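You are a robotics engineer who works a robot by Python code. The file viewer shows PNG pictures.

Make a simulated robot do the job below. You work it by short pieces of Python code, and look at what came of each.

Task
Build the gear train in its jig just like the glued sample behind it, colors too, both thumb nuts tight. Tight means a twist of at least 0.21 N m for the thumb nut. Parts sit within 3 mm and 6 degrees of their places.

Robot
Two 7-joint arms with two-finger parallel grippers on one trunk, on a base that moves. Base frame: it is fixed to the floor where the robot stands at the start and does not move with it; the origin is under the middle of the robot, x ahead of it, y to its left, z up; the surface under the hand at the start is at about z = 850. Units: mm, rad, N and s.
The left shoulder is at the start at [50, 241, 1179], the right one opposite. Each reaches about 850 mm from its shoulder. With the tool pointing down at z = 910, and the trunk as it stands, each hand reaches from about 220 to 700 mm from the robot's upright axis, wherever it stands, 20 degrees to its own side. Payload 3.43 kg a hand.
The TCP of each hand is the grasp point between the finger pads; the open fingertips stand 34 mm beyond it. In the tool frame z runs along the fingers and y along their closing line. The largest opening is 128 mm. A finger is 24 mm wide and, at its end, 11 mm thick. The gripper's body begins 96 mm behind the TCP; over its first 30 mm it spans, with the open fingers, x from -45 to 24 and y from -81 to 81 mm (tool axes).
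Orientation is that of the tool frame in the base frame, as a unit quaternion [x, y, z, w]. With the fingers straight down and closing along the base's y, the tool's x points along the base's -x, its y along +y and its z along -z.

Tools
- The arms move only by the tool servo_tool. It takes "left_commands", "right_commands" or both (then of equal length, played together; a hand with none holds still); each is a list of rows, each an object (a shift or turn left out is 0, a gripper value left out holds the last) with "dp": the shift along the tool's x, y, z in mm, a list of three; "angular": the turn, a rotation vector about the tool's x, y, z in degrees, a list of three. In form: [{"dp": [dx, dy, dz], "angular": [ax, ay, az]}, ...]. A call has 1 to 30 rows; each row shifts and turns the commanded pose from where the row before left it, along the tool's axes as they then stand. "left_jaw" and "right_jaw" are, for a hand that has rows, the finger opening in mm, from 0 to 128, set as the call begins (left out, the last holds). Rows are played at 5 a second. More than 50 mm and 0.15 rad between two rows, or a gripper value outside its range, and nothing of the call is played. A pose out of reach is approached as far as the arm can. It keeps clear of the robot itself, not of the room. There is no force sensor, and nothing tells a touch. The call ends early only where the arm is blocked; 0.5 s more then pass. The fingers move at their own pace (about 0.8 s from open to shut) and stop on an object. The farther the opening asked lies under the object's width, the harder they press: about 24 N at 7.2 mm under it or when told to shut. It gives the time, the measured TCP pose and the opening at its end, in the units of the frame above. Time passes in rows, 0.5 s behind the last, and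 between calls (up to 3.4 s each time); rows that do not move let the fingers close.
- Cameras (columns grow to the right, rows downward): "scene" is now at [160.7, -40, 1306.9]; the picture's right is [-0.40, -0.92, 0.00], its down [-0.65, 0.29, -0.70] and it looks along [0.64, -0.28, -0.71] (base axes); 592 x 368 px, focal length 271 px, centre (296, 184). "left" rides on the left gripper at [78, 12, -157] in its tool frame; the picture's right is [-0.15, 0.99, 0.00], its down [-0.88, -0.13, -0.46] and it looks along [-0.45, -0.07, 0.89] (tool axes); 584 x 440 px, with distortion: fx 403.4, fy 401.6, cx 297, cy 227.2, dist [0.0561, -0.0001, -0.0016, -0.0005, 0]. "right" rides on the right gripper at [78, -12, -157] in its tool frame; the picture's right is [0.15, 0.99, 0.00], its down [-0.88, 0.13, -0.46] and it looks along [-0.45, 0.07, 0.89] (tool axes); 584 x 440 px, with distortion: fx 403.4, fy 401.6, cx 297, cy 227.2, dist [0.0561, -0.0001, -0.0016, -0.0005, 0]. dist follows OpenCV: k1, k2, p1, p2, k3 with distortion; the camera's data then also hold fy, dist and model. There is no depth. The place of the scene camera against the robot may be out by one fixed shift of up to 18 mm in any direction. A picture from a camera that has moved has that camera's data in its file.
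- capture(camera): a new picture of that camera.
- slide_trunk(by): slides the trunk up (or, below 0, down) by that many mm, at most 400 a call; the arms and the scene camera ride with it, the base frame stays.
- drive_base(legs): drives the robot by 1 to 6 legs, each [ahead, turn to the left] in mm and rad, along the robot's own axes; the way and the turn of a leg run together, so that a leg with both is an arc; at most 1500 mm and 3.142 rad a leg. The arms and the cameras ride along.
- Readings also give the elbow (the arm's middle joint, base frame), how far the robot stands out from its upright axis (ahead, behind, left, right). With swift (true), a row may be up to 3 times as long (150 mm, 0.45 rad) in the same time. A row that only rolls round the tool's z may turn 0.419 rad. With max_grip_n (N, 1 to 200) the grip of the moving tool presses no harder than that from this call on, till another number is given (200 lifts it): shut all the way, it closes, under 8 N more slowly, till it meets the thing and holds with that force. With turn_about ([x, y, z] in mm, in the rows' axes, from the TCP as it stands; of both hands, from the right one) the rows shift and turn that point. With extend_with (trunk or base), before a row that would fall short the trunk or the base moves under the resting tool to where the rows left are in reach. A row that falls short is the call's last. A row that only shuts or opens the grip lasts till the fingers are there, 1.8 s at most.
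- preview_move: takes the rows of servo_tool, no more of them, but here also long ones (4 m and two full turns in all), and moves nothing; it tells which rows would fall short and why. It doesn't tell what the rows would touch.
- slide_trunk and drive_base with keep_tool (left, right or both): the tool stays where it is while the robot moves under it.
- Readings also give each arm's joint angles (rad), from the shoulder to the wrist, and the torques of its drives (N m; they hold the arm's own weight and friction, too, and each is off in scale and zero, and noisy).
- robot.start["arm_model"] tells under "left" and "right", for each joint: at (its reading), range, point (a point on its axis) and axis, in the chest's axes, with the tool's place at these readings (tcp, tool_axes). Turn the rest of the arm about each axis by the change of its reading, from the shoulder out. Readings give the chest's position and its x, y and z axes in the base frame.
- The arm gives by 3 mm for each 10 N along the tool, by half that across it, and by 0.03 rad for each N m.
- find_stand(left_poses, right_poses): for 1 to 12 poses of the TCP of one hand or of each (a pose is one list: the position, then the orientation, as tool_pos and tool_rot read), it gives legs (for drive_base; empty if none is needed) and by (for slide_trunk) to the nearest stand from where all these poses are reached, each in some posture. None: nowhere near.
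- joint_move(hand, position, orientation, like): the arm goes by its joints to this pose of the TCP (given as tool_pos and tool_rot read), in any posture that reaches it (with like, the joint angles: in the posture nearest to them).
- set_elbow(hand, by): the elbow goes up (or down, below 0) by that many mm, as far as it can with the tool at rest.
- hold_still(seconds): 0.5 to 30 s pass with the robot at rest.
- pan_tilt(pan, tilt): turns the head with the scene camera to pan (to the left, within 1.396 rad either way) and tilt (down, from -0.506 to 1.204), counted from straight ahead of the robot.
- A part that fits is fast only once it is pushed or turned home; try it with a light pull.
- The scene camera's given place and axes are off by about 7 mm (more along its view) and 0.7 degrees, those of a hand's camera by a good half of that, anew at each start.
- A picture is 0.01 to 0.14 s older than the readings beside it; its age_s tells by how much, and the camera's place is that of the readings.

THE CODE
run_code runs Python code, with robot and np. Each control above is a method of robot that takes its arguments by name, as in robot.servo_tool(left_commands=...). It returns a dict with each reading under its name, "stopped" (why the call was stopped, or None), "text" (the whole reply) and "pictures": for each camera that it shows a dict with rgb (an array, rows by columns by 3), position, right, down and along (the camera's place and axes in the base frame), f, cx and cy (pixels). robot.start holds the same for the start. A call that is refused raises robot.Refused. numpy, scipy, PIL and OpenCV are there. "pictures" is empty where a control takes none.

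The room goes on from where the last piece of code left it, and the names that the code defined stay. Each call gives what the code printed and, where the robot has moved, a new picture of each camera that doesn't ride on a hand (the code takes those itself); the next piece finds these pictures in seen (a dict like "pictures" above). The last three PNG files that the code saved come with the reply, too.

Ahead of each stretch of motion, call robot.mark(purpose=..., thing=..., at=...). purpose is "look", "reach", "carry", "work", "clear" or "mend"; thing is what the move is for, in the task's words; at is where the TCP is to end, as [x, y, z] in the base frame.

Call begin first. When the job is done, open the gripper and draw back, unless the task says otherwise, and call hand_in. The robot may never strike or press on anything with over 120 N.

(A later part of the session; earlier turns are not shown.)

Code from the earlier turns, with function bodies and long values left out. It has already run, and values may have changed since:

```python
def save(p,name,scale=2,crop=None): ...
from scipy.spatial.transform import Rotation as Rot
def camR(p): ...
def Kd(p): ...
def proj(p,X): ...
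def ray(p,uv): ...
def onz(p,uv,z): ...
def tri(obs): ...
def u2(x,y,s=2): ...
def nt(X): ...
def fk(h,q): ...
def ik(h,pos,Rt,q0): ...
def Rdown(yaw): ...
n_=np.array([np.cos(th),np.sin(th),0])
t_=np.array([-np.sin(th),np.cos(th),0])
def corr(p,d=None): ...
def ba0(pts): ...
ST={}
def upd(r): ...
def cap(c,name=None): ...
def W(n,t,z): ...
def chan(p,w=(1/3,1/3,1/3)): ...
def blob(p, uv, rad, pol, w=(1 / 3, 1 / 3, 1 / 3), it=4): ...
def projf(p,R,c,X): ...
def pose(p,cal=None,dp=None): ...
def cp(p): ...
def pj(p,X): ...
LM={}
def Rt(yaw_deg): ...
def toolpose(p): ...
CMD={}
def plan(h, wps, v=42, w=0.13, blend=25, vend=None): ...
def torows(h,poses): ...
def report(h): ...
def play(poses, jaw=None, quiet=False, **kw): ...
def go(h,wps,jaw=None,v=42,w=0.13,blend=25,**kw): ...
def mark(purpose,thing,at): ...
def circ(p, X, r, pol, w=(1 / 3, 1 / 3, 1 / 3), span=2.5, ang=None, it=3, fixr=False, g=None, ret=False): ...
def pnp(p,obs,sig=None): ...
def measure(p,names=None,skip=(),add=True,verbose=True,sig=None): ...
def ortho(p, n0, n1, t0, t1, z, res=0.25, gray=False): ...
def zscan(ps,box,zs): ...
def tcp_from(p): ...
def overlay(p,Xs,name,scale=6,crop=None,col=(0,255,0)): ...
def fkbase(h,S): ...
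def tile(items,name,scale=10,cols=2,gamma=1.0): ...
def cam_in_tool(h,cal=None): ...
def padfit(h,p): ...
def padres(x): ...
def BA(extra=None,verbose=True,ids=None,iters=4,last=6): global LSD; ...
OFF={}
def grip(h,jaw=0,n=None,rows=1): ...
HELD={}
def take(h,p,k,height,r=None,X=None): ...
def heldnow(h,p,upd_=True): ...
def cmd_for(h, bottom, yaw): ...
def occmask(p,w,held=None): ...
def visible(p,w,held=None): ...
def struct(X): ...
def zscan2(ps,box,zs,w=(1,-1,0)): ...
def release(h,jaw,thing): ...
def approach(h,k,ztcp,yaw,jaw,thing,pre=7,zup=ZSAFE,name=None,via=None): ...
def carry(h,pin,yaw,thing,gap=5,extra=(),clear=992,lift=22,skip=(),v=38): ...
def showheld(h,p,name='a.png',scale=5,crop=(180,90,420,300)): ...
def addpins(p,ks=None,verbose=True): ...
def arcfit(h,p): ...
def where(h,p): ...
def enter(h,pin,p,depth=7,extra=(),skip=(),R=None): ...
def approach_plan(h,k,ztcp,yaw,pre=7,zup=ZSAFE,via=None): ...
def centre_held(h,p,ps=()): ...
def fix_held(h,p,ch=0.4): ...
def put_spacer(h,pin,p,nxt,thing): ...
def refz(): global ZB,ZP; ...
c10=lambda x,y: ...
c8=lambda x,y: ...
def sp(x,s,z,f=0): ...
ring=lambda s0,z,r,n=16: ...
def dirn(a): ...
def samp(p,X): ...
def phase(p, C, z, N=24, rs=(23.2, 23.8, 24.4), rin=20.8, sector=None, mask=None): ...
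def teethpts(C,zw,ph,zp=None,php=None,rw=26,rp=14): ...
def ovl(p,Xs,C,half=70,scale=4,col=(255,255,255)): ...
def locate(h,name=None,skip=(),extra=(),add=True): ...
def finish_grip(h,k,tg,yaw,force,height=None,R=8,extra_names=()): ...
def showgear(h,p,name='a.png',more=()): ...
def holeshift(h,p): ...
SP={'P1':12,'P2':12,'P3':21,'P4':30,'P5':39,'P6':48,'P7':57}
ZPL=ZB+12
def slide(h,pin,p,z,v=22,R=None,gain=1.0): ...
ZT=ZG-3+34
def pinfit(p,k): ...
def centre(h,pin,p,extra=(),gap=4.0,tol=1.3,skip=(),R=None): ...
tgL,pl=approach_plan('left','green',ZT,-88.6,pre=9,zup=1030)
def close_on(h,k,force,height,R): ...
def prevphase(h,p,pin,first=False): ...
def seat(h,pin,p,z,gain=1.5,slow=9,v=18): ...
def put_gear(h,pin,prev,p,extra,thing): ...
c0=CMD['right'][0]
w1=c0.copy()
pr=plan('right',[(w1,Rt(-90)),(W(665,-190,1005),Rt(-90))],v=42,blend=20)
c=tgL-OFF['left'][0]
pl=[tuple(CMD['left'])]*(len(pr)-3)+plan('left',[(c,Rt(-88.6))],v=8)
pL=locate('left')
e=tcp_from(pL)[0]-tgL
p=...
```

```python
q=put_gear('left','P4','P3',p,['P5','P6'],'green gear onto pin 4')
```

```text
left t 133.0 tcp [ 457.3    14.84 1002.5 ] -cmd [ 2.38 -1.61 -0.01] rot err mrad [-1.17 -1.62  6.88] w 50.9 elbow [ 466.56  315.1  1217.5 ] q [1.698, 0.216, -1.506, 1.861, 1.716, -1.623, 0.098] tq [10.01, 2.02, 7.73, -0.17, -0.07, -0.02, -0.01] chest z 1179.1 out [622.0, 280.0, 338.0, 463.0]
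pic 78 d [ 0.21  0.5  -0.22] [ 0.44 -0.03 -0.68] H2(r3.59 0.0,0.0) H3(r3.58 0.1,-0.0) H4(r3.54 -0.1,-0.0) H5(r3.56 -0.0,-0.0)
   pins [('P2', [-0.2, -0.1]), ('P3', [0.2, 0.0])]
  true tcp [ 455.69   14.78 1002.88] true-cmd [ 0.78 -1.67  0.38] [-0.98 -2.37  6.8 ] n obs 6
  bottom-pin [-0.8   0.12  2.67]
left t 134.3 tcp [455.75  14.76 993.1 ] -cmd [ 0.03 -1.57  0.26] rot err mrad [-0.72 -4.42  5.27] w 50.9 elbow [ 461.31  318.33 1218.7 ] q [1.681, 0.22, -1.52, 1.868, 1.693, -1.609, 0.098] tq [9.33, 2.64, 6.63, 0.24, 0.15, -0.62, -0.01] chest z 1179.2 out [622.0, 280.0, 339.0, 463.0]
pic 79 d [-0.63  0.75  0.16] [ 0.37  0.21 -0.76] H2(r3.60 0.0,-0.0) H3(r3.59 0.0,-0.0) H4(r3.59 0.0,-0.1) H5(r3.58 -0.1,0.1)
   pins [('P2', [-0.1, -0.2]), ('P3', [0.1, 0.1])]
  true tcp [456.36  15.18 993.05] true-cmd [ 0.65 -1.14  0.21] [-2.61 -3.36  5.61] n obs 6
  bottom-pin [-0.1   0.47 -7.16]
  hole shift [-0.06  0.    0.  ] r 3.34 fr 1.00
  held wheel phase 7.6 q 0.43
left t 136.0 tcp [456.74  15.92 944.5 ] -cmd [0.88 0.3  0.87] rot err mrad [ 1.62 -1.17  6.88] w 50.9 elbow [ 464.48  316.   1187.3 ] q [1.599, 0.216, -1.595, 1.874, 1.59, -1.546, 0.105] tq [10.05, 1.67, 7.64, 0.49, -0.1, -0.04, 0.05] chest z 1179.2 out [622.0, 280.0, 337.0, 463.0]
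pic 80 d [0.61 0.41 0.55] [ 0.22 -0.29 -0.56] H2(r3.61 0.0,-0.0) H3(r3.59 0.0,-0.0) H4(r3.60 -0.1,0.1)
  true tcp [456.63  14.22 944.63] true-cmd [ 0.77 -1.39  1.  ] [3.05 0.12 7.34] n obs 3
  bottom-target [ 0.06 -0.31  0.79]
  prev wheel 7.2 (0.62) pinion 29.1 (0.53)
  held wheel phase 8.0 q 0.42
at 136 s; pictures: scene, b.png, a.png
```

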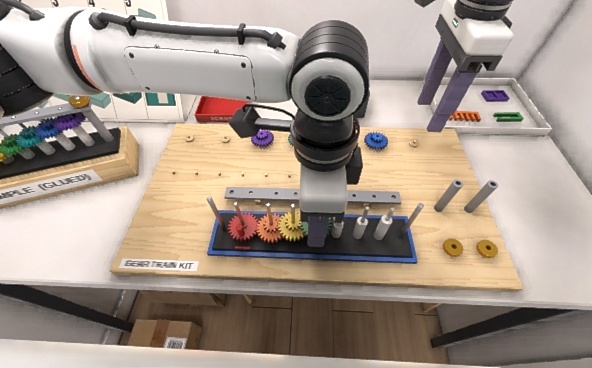

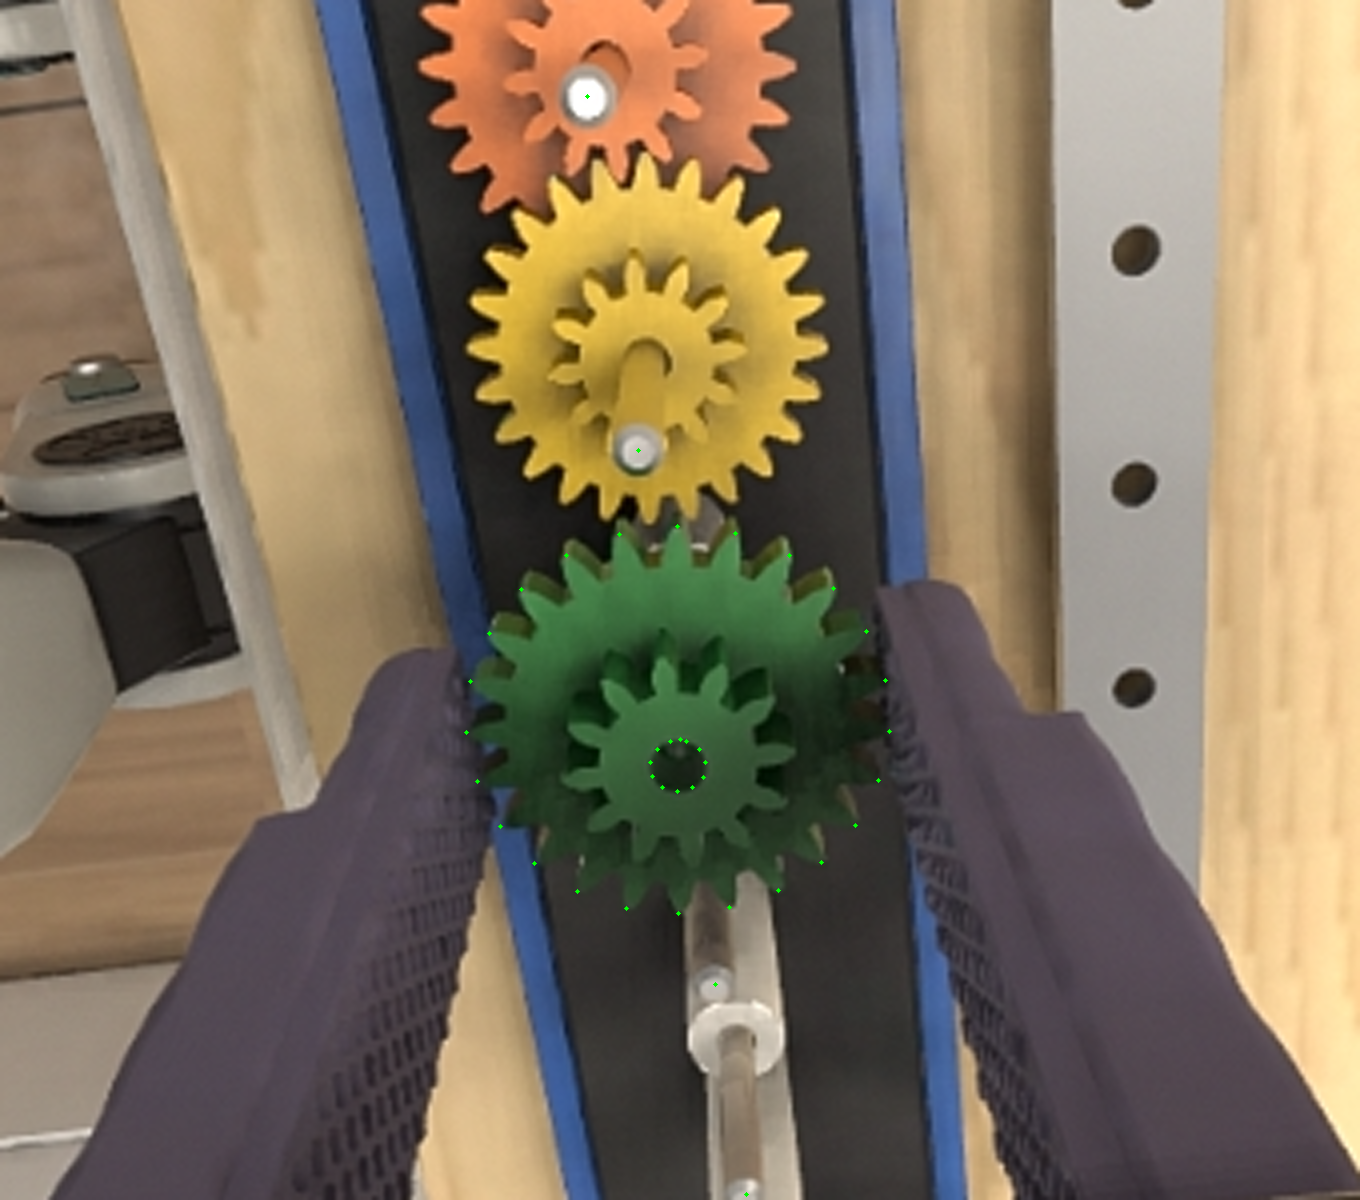

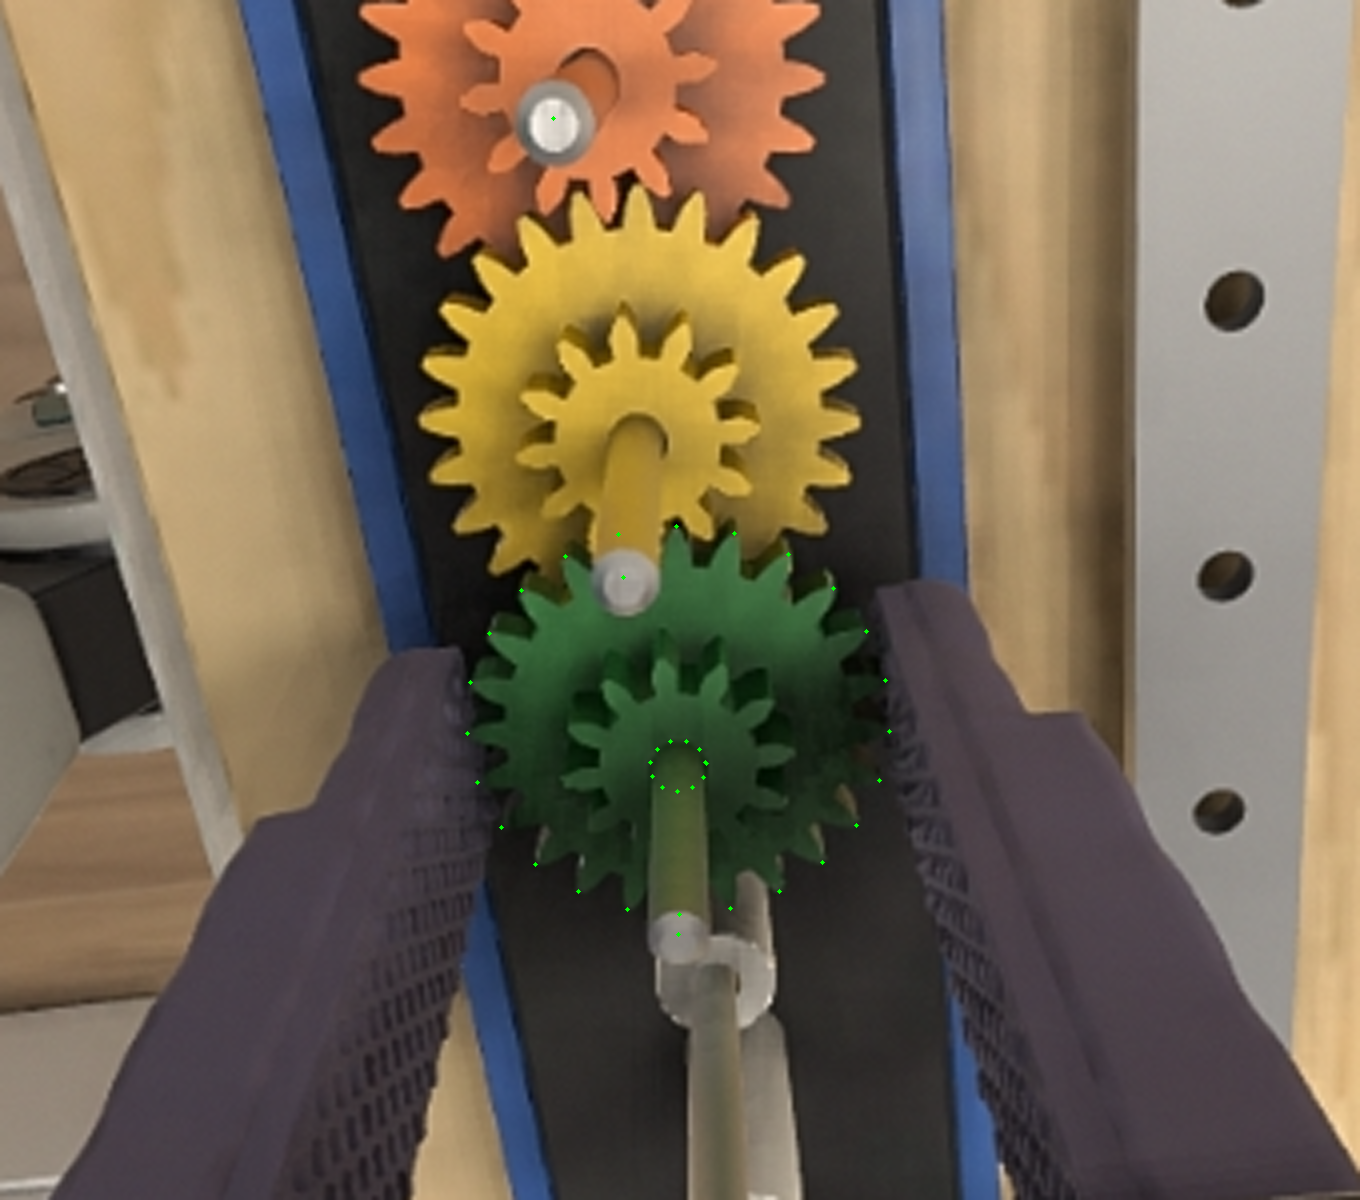

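```python
release('left',66,'green gear on pin 4')
OFF['left']=(W(-0.3,-1.5,1.2),OFF['left'][1])
tgL,pl=approach_plan('left','teal',ZT,-90,pre=8,zup=1022)
print(robot.preview_move(left_commands=torows('left',pl))['text'])
mark('reach','teal gear',tgL); play({'left':pl})
pL=locate('left'); print(nt(tgL)); save(pL,'left.png',2)
```

```text
left t 136.8 tcp [457.05  16.23 944.3 ] -cmd [1.19 0.62 0.67] rot err mrad [ 3.25 -2.34 -1.93] w 65.4 elbow [ 464.48  316.   1187.3 ] q [1.599, 0.218, -1.595, 1.878, 1.59, -1.546, 0.096] tq [10.17, 0.84, 7.69, 0.13, 0.02, -0.07, -0.03] chest z 1179.1 out [622.0, 280.0, 338.0, 463.0]
every row is in reach
left t 139.7 tcp [686.21  51.05 915.1 ] -cmd [-0.54 -0.05 -0.78] rot err mrad [ 3.24 -2.35  5.96] w 65.4 elbow [ 466.35  257.51 1167.5 ] q [1.545, 0.026, -1.621, 0.848, 1.583, -1.517, -0.74] tq [13.65, 0.56, 6.08, 0.04, -0.11, 0.01, -0.02] chest z 1177.4 out [644.0, 280.0, 295.0, 462.0]
pic 81 d [ 0.63  0.25 -0.46] [-0.27  1.03 -0.07] H4(r3.56 -0.1,-0.0) H5(r3.57 0.0,0.0) purple(r3.34 0.0,0.1) teal(r3.30 0.0,-0.1)
  true tcp [684.62  49.73 915.62] true-cmd [-2.13 -1.37 -0.25] [ 2.18 -1.11  5.39] n obs 4
[686.45  49.6  909.08]
at 140 s; pictures: scene, left.png
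```

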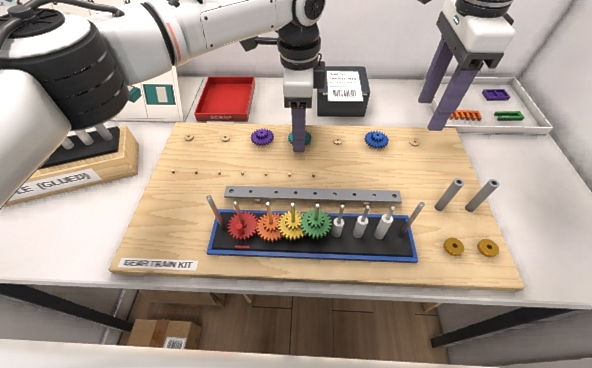

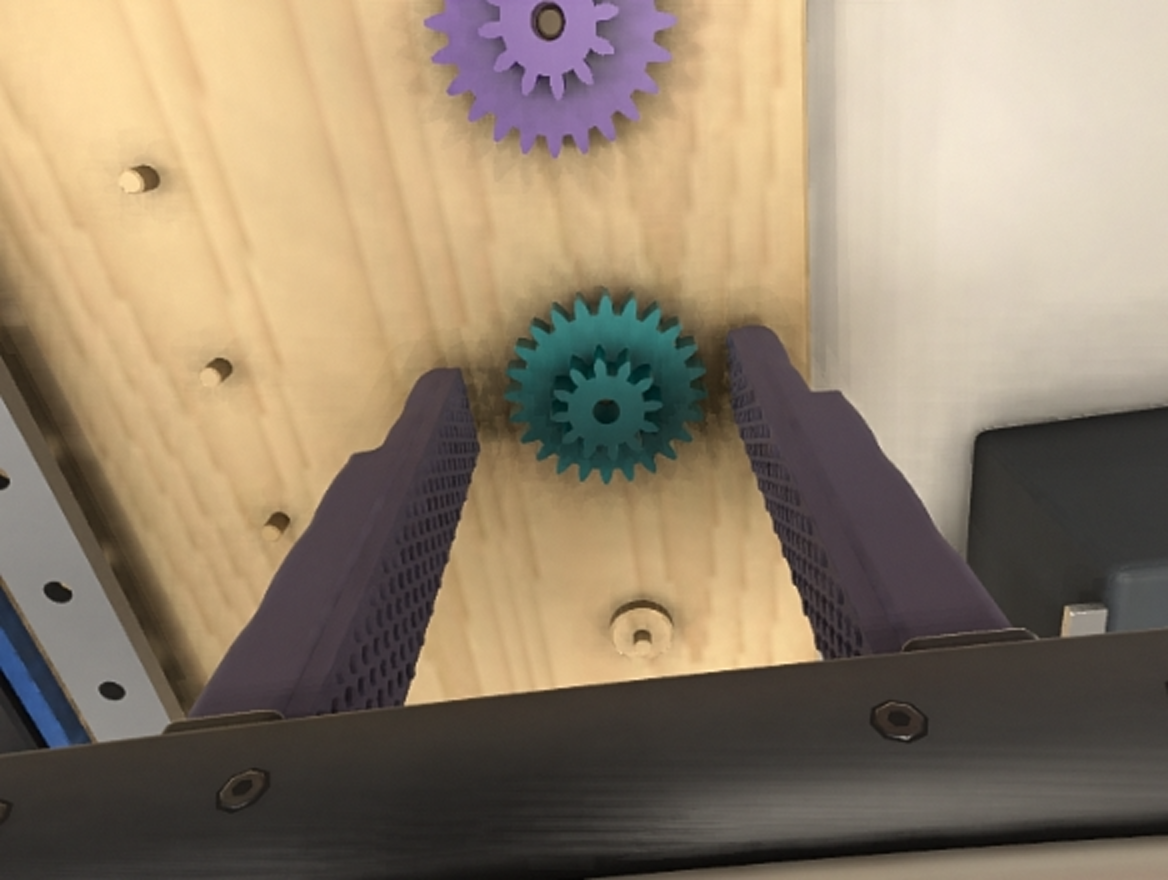

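```python
OFF['left']=(OFF['left'][0]+0.3*n_,OFF['left'][1])
p=finish_grip('left','teal',tgL,-90,15,height=16,R=26); assert 49<ST['left_width']<53
ph=showgear('left',p,'b.png')
yaw=-90+(7.3-ph); print(yaw); OFF['left']=(W(1,-1.2,1),OFF['left'][1])
p,bot=carry('left','P5',yaw,'teal gear to pin 5',gap=8,clear=994,extra=['P6','P7'])
prevphase('left',p,'P4'); showgear('left',p)
```

```text
left t 140.4 tcp [687.85  50.85 910.3 ] -cmd [-0.42 -0.12  0.97] rot err mrad [ 3.24 -2.35  5.96] w 65.4 elbow [ 465.65  257.71 1165.5 ] q [1.534, 0.017, -1.621, 0.826, 1.578, -1.51, -0.754] tq [13.6, 0.85, 5.75, 0.47, -0.08, 0.01, 0.0] chest z 1177.4 out [646.0, 280.0, 294.0, 462.0]
left t 141.6 tcp [687.76  50.82 910.2 ] -cmd [-0.51 -0.15  0.87] rot err mrad [2.79 0.44 3.16] w 50.5 elbow [ 465.65  257.71 1165.5 ] q [1.534, 0.017, -1.623, 0.827, 1.578, -1.51, -0.752] tq [13.66, 1.06, 5.79, 0.38, -0.06, -0.05, -0.01] chest z 1177.4 out [646.0, 280.0, 294.0, 462.0]
pic 82 d [ 0.05  0.52 -0.17] [-0.91  1.54 -0.79] H4(r3.57 0.0,0.0) H5(r3.59 0.0,0.1) purple(r3.34 0.2,-0.0) teal(r3.31 -0.4,-0.1)
  true tcp [686.56  49.44 909.83] true-cmd [-1.71 -1.52  0.5 ] [ 2.75 -0.18  4.96] n obs 4
  hole r 3.31 rms 0.47 pk 28 fr 0.85
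  held teal [ 0.02  0.05 15.76] moved [ 0.16 -0.1   0.  ]
  held wheel phase 7.4 q 0.62
-90.13292472664747
left t 144.2 tcp [ 455.86  -20.54 1009.4 ] -cmd [ 0.16 -0.66  0.81] rot err mrad [ 4.41 -0.74 -0.11] w 50.5 elbow [ 464.22  280.58 1224.3 ] q [1.707, 0.094, -1.499, 1.749, 1.719, -1.632, 0.091] tq [9.82, 1.81, 7.74, -0.41, -0.07, 0.0, -0.07] chest z 1180.0 out [622.0, 280.0, 303.0, 463.0]
pic 83 d [1.28 0.35 0.31] [ 0.27 -0.69 -0.45] H3(r3.61 0.1,-0.0) H4(r3.58 -0.0,-0.0) H5(r3.61 -0.1,-0.0) H6(r3.55 0.0,0.0)
   pins [('P3', [-0.1, -0.2]), ('P4', [0.1, -0.1])]
  true tcp [ 455.23  -21.84 1008.3 ] true-cmd [-0.47 -1.96 -0.29] [ 1.41  0.33 -0.62] n obs 6
  held shift in tool [-0.06  0.   -0.  ] r 3.30 rms 0.09 pk 39 fr 1.00
  bottom-pin [-1.48 -0.72  6.71]
  prev wheel 7.7 (0.62) pinion 29.6 (0.33)
  held wheel phase 6.8 q 0.50
at 144 s; pictures: scene, b.png, a.png
```

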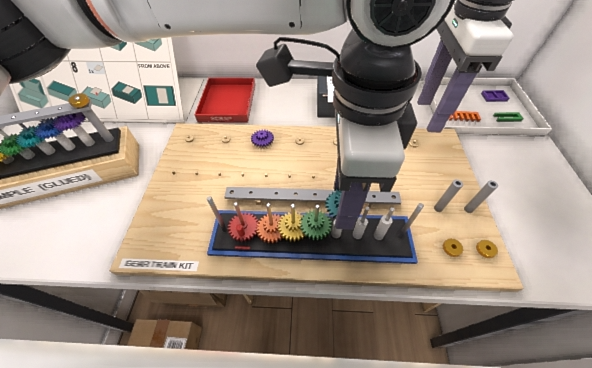

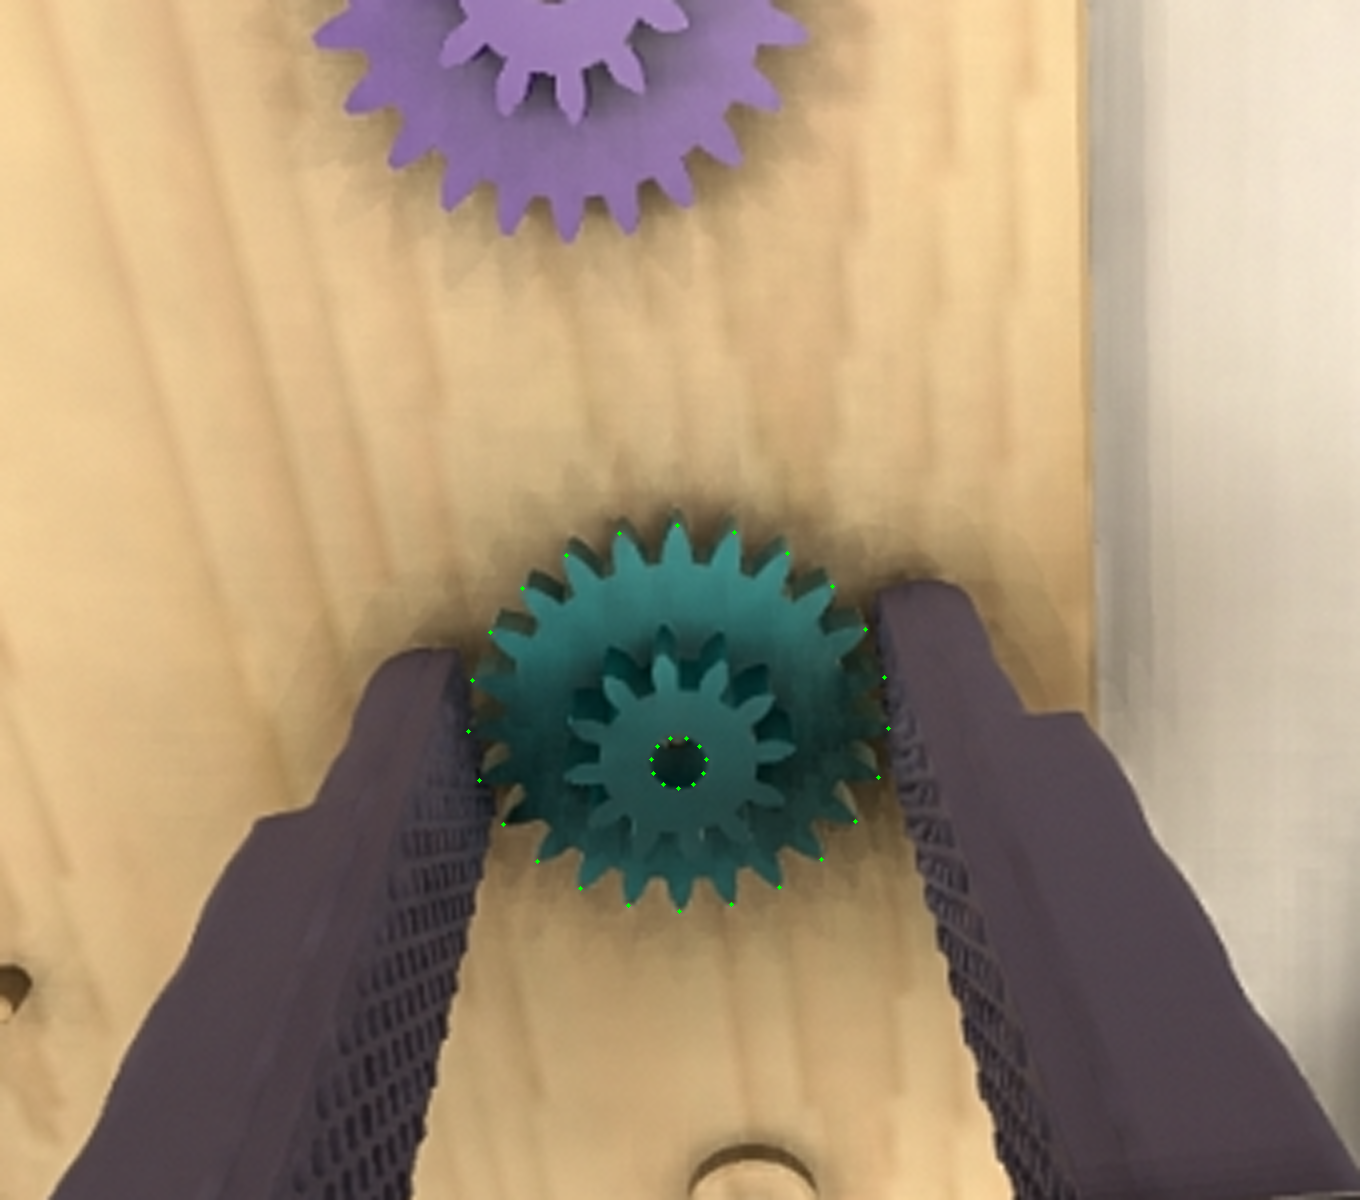

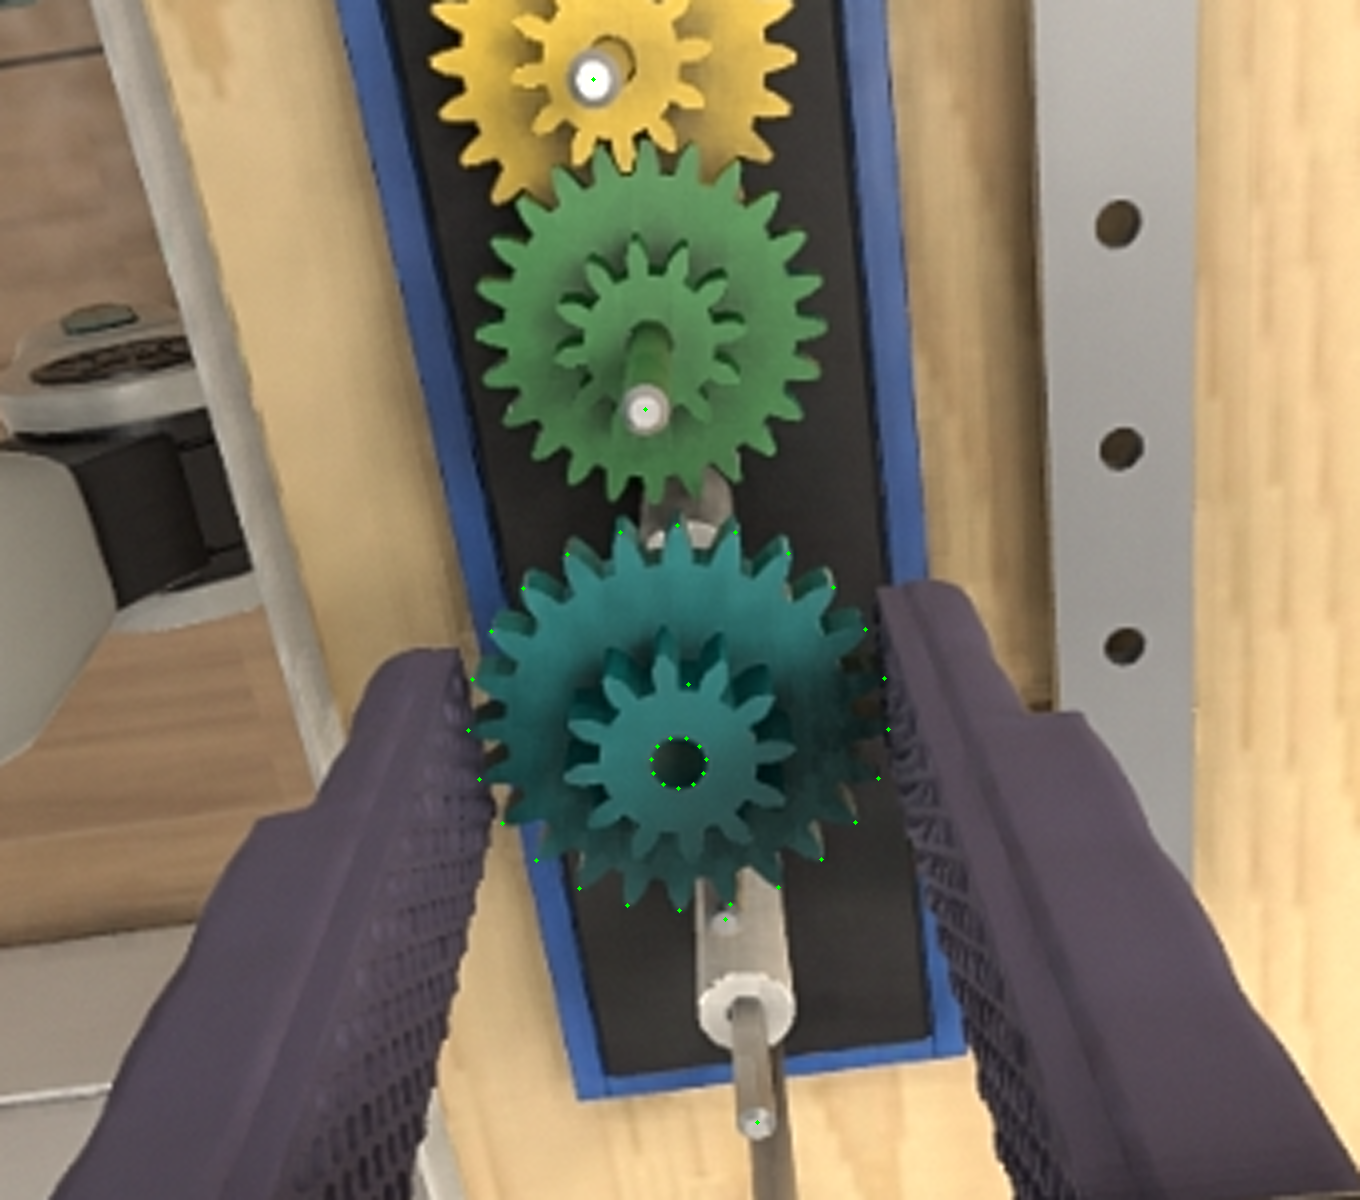

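```python
def put_gear(h,pin,prev,p,extra,thing,dyaw=0):
    H_=HELD[h]; z=ZPL+SP[pin]; mark('carry',thing,np.r_[LM[pin][:2],z+H_['top'][2]+H_['H']])
    Rn=Rot.from_euler('z',dyaw,degrees=True).as_matrix()@CMD[h][1]
    p=centre(h,pin,p,extra,gap=5,tol=1.8,R=Rn)
    q=enter(h,pin,p,depth=7,extra=extra,R=Rn); s,fr=holeshift(h,q); showgear(h,q,'b.png')
    assert abs(where(h,q)[1][2]-LM[pin][2]+7)<2.2 and (np.linalg.norm(s)<0.6 or fr<0.7),'entry doubtful'
    q=seat(h,pin,q,z+0.2); prevphase(h,q,prev); showgear(h,q); return q
q=put_gear('left','P5','P4',p,['P6','P7'],'teal gear onto pin 5',0.5)
```

```text
left t 145.5 tcp [456.56 -19.78 994.6 ] -cmd [-0.62 -0.63 -0.27] rot err mrad [2.79 0.45 1.16] w 50.5 elbow [ 466.49  279.74 1216.3 ] q [1.682, 0.099, -1.52, 1.756, 1.691, -1.613, 0.099] tq [9.78, 2.42, 7.54, -0.14, -0.12, 0.05, -0.05] chest z 1180.0 out [622.0, 280.0, 304.0, 463.0]
pic 84 d [ 0.31  0.52 -0.72] [ 0.52  0.09 -0.57] H3(r3.62 0.1,0.0) H4(r3.58 -0.0,-0.0) H5(r3.60 0.0,0.0) H6(r3.54 -0.0,-0.1)
   pins [('P3', [-0.1, -0.1]), ('P4', [0.2, -0.0])]
  true tcp [456.36 -21.02 994.41] true-cmd [-0.82 -1.87 -0.47] [ 1.25  0.33 -0.81] n obs 6
  bottom-pin [-0.35  0.09 -7.18]
  hole shift [-0.04 -0.02 -0.  ] r 3.31 fr 1.00
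  held wheel phase 7.2 q 0.49
left t 147.2 tcp [457.36 -19.   954.  ] -cmd [-0.35  0.3  -0.48] rot err mrad [-2.07  3.96 -1.63] w 50.5 elbow [ 468.58  280.11 1192.8 ] q [1.614, 0.105, -1.58, 1.768, 1.616, -1.557, 0.099] tq [10.23, 3.25, 6.86, -0.01, -0.58, -0.55, 0.0] chest z 1180.0 out [622.0, 280.0, 304.0, 463.0]
pic 85 d [-0.16  0.48 -0.41] [0.14 0.16 0.13] H3(r3.64 0.0,0.0) H4(r3.62 -0.0,0.0) H5(r3.60 -0.0,-0.0)
  true tcp [456.91 -20.92 955.23] true-cmd [-0.8  -1.62  0.75] [-1.22  3.39 -1.4 ] n obs 3
  bottom-target [0.1  0.12 1.22]
  prev wheel 7.8 (0.62) pinion 29.9 (0.51)
  held wheel phase 7.4 q 0.42
at 147 s; pictures: scene, b.png, a.png
```

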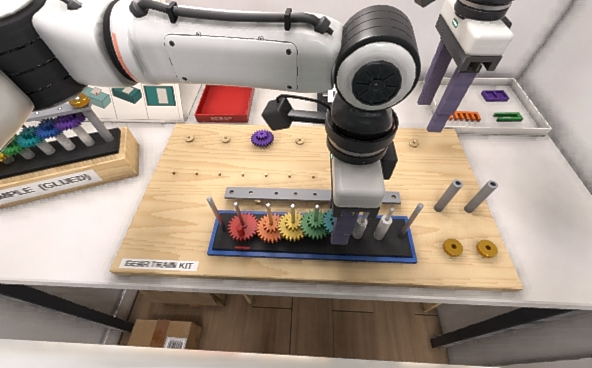

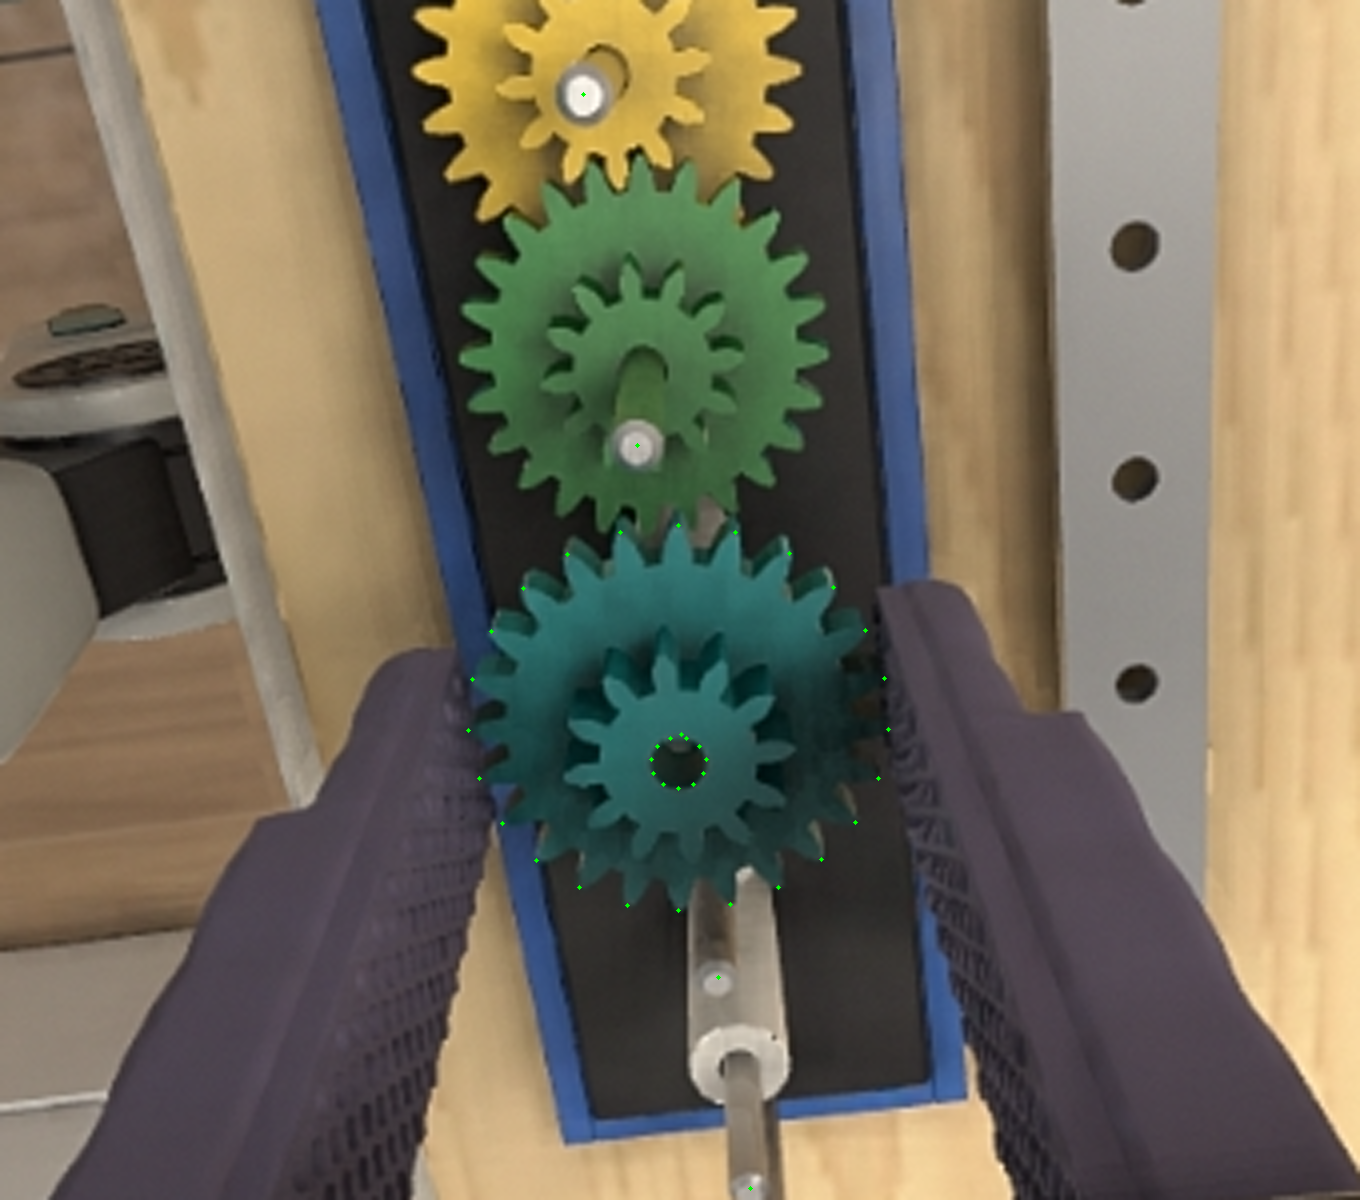

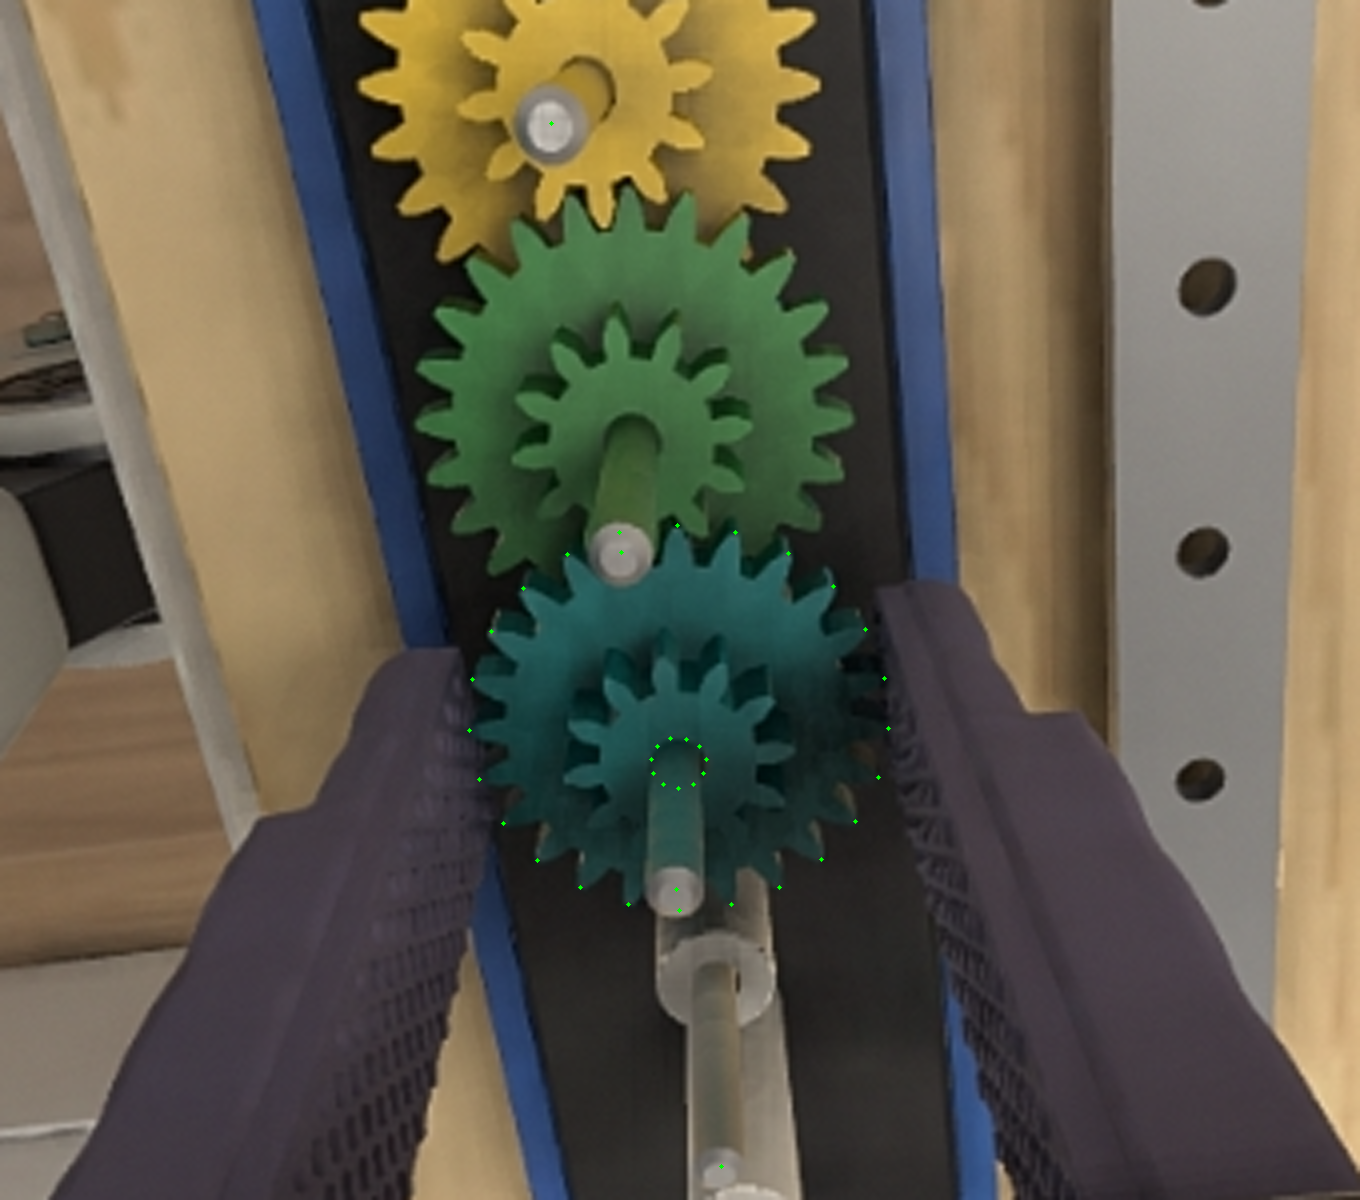

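```python
release('left',66,'teal gear on pin 5')
OFF['left']=(W(-0.8,-1.7,0.3),OFF['left'][1]); OFF['right']=(W(0,-1.2,-0.3),OFF['right'][1])
tgL,pl=approach_plan('left','purple',ZT,-90,pre=8,zup=1022)
tgR=np.r_[LM['blue'][:2],ZT]; c=tgR-OFF['right'][0]+[0,0,8]
pr=plan('right',[(c+[0,0,40],Rt(-90)),(c,Rt(-90))],v=32,blend=25); pr=[tuple(CMD['right'])]*max(0,len(pl)-len(pr))+pr
mark('reach','blue gear',tgR); play({'left':pl,'right':pr},{'left':66,'right':66})
pL=locate('left'); print(nt(tgL))
pR=locate('right'); print(nt(tgR)); save(pR,'right.png',2)
```

```text
left t 148.0 tcp [459.01 -18.25 954.7 ] -cmd [1.3  1.04 0.22] rot err mrad [-2.07  3.96 -1.63] w 65.9 elbow [ 467.48  282.17 1192.  ] q [1.614, 0.108, -1.58, 1.768, 1.616, -1.559, 0.098] tq [10.65, 1.03, 7.88, 0.33, -0.03, -0.11, 0.05] chest z 1180.0 out [622.0, 280.0, 305.0, 463.0]
left t 150.9 tcp [686.59 134.66 915.3 ] -cmd [-0.47 -0.1  -1.48] rot err mrad [-1.18 -1.62  3.16] w 65.9 elbow [ 460.69  332.22 1165.  ] q [1.531, 0.267, -1.592, 1.049, 1.553, -1.524, -0.784] tq [14.19, 1.81, 6.89, 0.64, -0.12, -0.04, 0.0] chest z 1177.9 out [646.0, 280.0, 367.0, 401.0]
right t 150.9 tcp [ 684.39 -118.09  920.6 ] -cmd [-1.91 -0.51  3.22] rot err mrad [1.18 1.62 3.16] w 65.9 elbow [ 453.41 -304.91 1191.3 ] q [1.627, 0.36, -1.758, 1.119, -1.449, 1.445, -0.829] tq [15.78, 0.16, 5.88, -1.1, -0.07, -0.09, 0.04] chest z 1177.9 out [646.0, 280.0, 367.0, 401.0]
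pic 86 d [-0.16  0.81  0.59] [ 0.15  0.41 -0.57] H2(r3.59 -0.1,0.0) H3(r3.56 0.0,-0.0) purple(r3.31 0.0,-0.0)
  true tcp [686.5  132.16 915.61] true-cmd [-0.56 -2.59 -1.16] [-0.21  0.39  3.34] n obs 3
[686.26 133.06 909.08]
pic 87 d [-0.98 -1.62  0.59] [-0.18  0.1  -0.03] blue(r3.28 -0.0,0.0)
  true tcp [ 683.77 -118.11  920.94] true-cmd [-2.53 -0.53  3.56] [-1.19  2.96 -1.26] n obs 1
[ 686.3  -118.78  909.08]
at 151 s; pictures: scene, right.png
```

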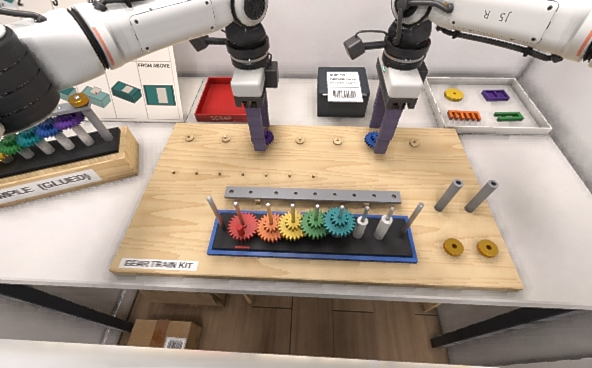

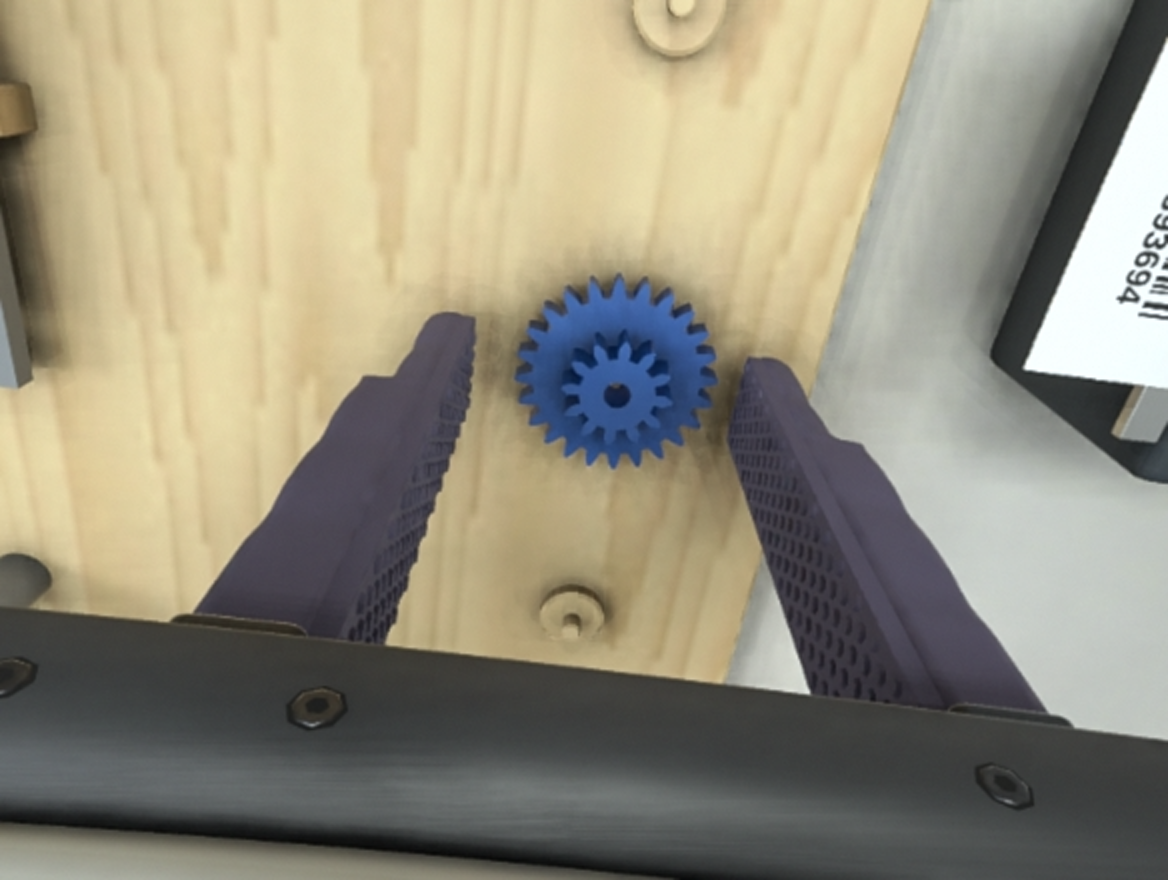

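```python
OFF['right']=(W(-1.7,-0.5,1.5),OFF['right'][1])
p=finish_grip('right','blue',tgR,-90,15,height=16,R=26); assert 49<ST['right_width']<53
ph=showgear('right',p,'b.png')
yaw=-90+(7.5-ph); print(yaw); OFF['right']=(W(-0.5,-0.8,-0.3),OFF['right'][1])
p,bot=carry('right','P6',yaw,'blue gear to pin 6',gap=8,clear=996,extra=['P7','SR'])
prevphase('right',p,'P5'); showgear('right',p)
```

```text
right t 152.0 tcp [ 687.93 -118.31  907.7 ] -cmd [-0.07 -0.03  0.12] rot err mrad [1.18 1.62 0.37] w 65.9 elbow [ 453.75 -302.07 1184.1 ] q [1.606, 0.349, -1.763, 1.093, -1.457, 1.428, -0.841] tq [15.61, -0.21, 5.69, -1.08, -0.16, -0.11, 0.1] chest z 1177.9 out [647.0, 280.0, 367.0, 398.0]
right t 153.0 tcp [ 687.93 -118.31  907.6 ] -cmd [-0.07 -0.03  0.02] rot err mrad [1.18 1.62 0.37] w 50.7 elbow [ 453.75 -302.07 1184.1 ] q [1.606, 0.349, -1.763, 1.093, -1.457, 1.428, -0.841] tq [15.68, -0.11, 5.78, -1.09, -0.04, 0.0, -0.02] chest z 1177.9 out [647.0, 280.0, 367.0, 397.0]
pic 88 d [-2.2  -0.83  0.2 ] [-0.05  0.12 -0.02] blue(r3.28 -0.0,0.0)
  true tcp [ 686.75 -118.95  907.85] true-cmd [-1.25 -0.67  0.28] [ 1.42  2.75 -0.73] n obs 1
  hole r 3.28 rms 0.10 pk 32 fr 1.00
  held blue [ 0.16 -0.39 13.78] moved [0.02 0.01 0.  ]
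  held wheel phase 7.3 q 0.63
-89.80520848134671
right t 155.7 tcp [ 456.6   -55.84 1006.8 ] -cmd [-1.03  0.57 -1.11] rot err mrad [ 2.35  3.24 -3.03] w 50.6 elbow [ 422.71 -350.22 1258.8 ] q [1.866, 0.529, -1.663, 2.068, -1.316, 1.501, -0.056] tq [11.41, 0.29, 6.13, -1.37, 0.03, -0.05, 0.06] chest z 1179.8 out [646.0, 280.0, 367.0, 439.0]
pic 89 d [-0.96 -0.91 -0.01] [-0.33  0.28  0.56] H4(r3.52 -0.1,-0.1) H5(r3.52 0.0,0.0) H6(r3.52 -0.0,0.1) nut1(r4.16 0.0,-0.0)
   pins [('P4', [-0.1, -0.1]), ('P5', [0.0, 0.1])]
  true tcp [ 456.52  -55.53 1008.22] true-cmd [-1.11  0.88  0.31] [-0.66  2.85 -3.93] n obs 6
  held shift in tool [ 0.04 -0.02  0.  ] r 3.28 rms 0.07 pk 37 fr 1.00
  bottom-pin [-0.7   1.66  8.61]
  prev wheel 7.2 (0.63) pinion 29.1 (0.42)
  held wheel phase 7.3 q 0.52
at 156 s; pictures: scene, b.png, a.png
```

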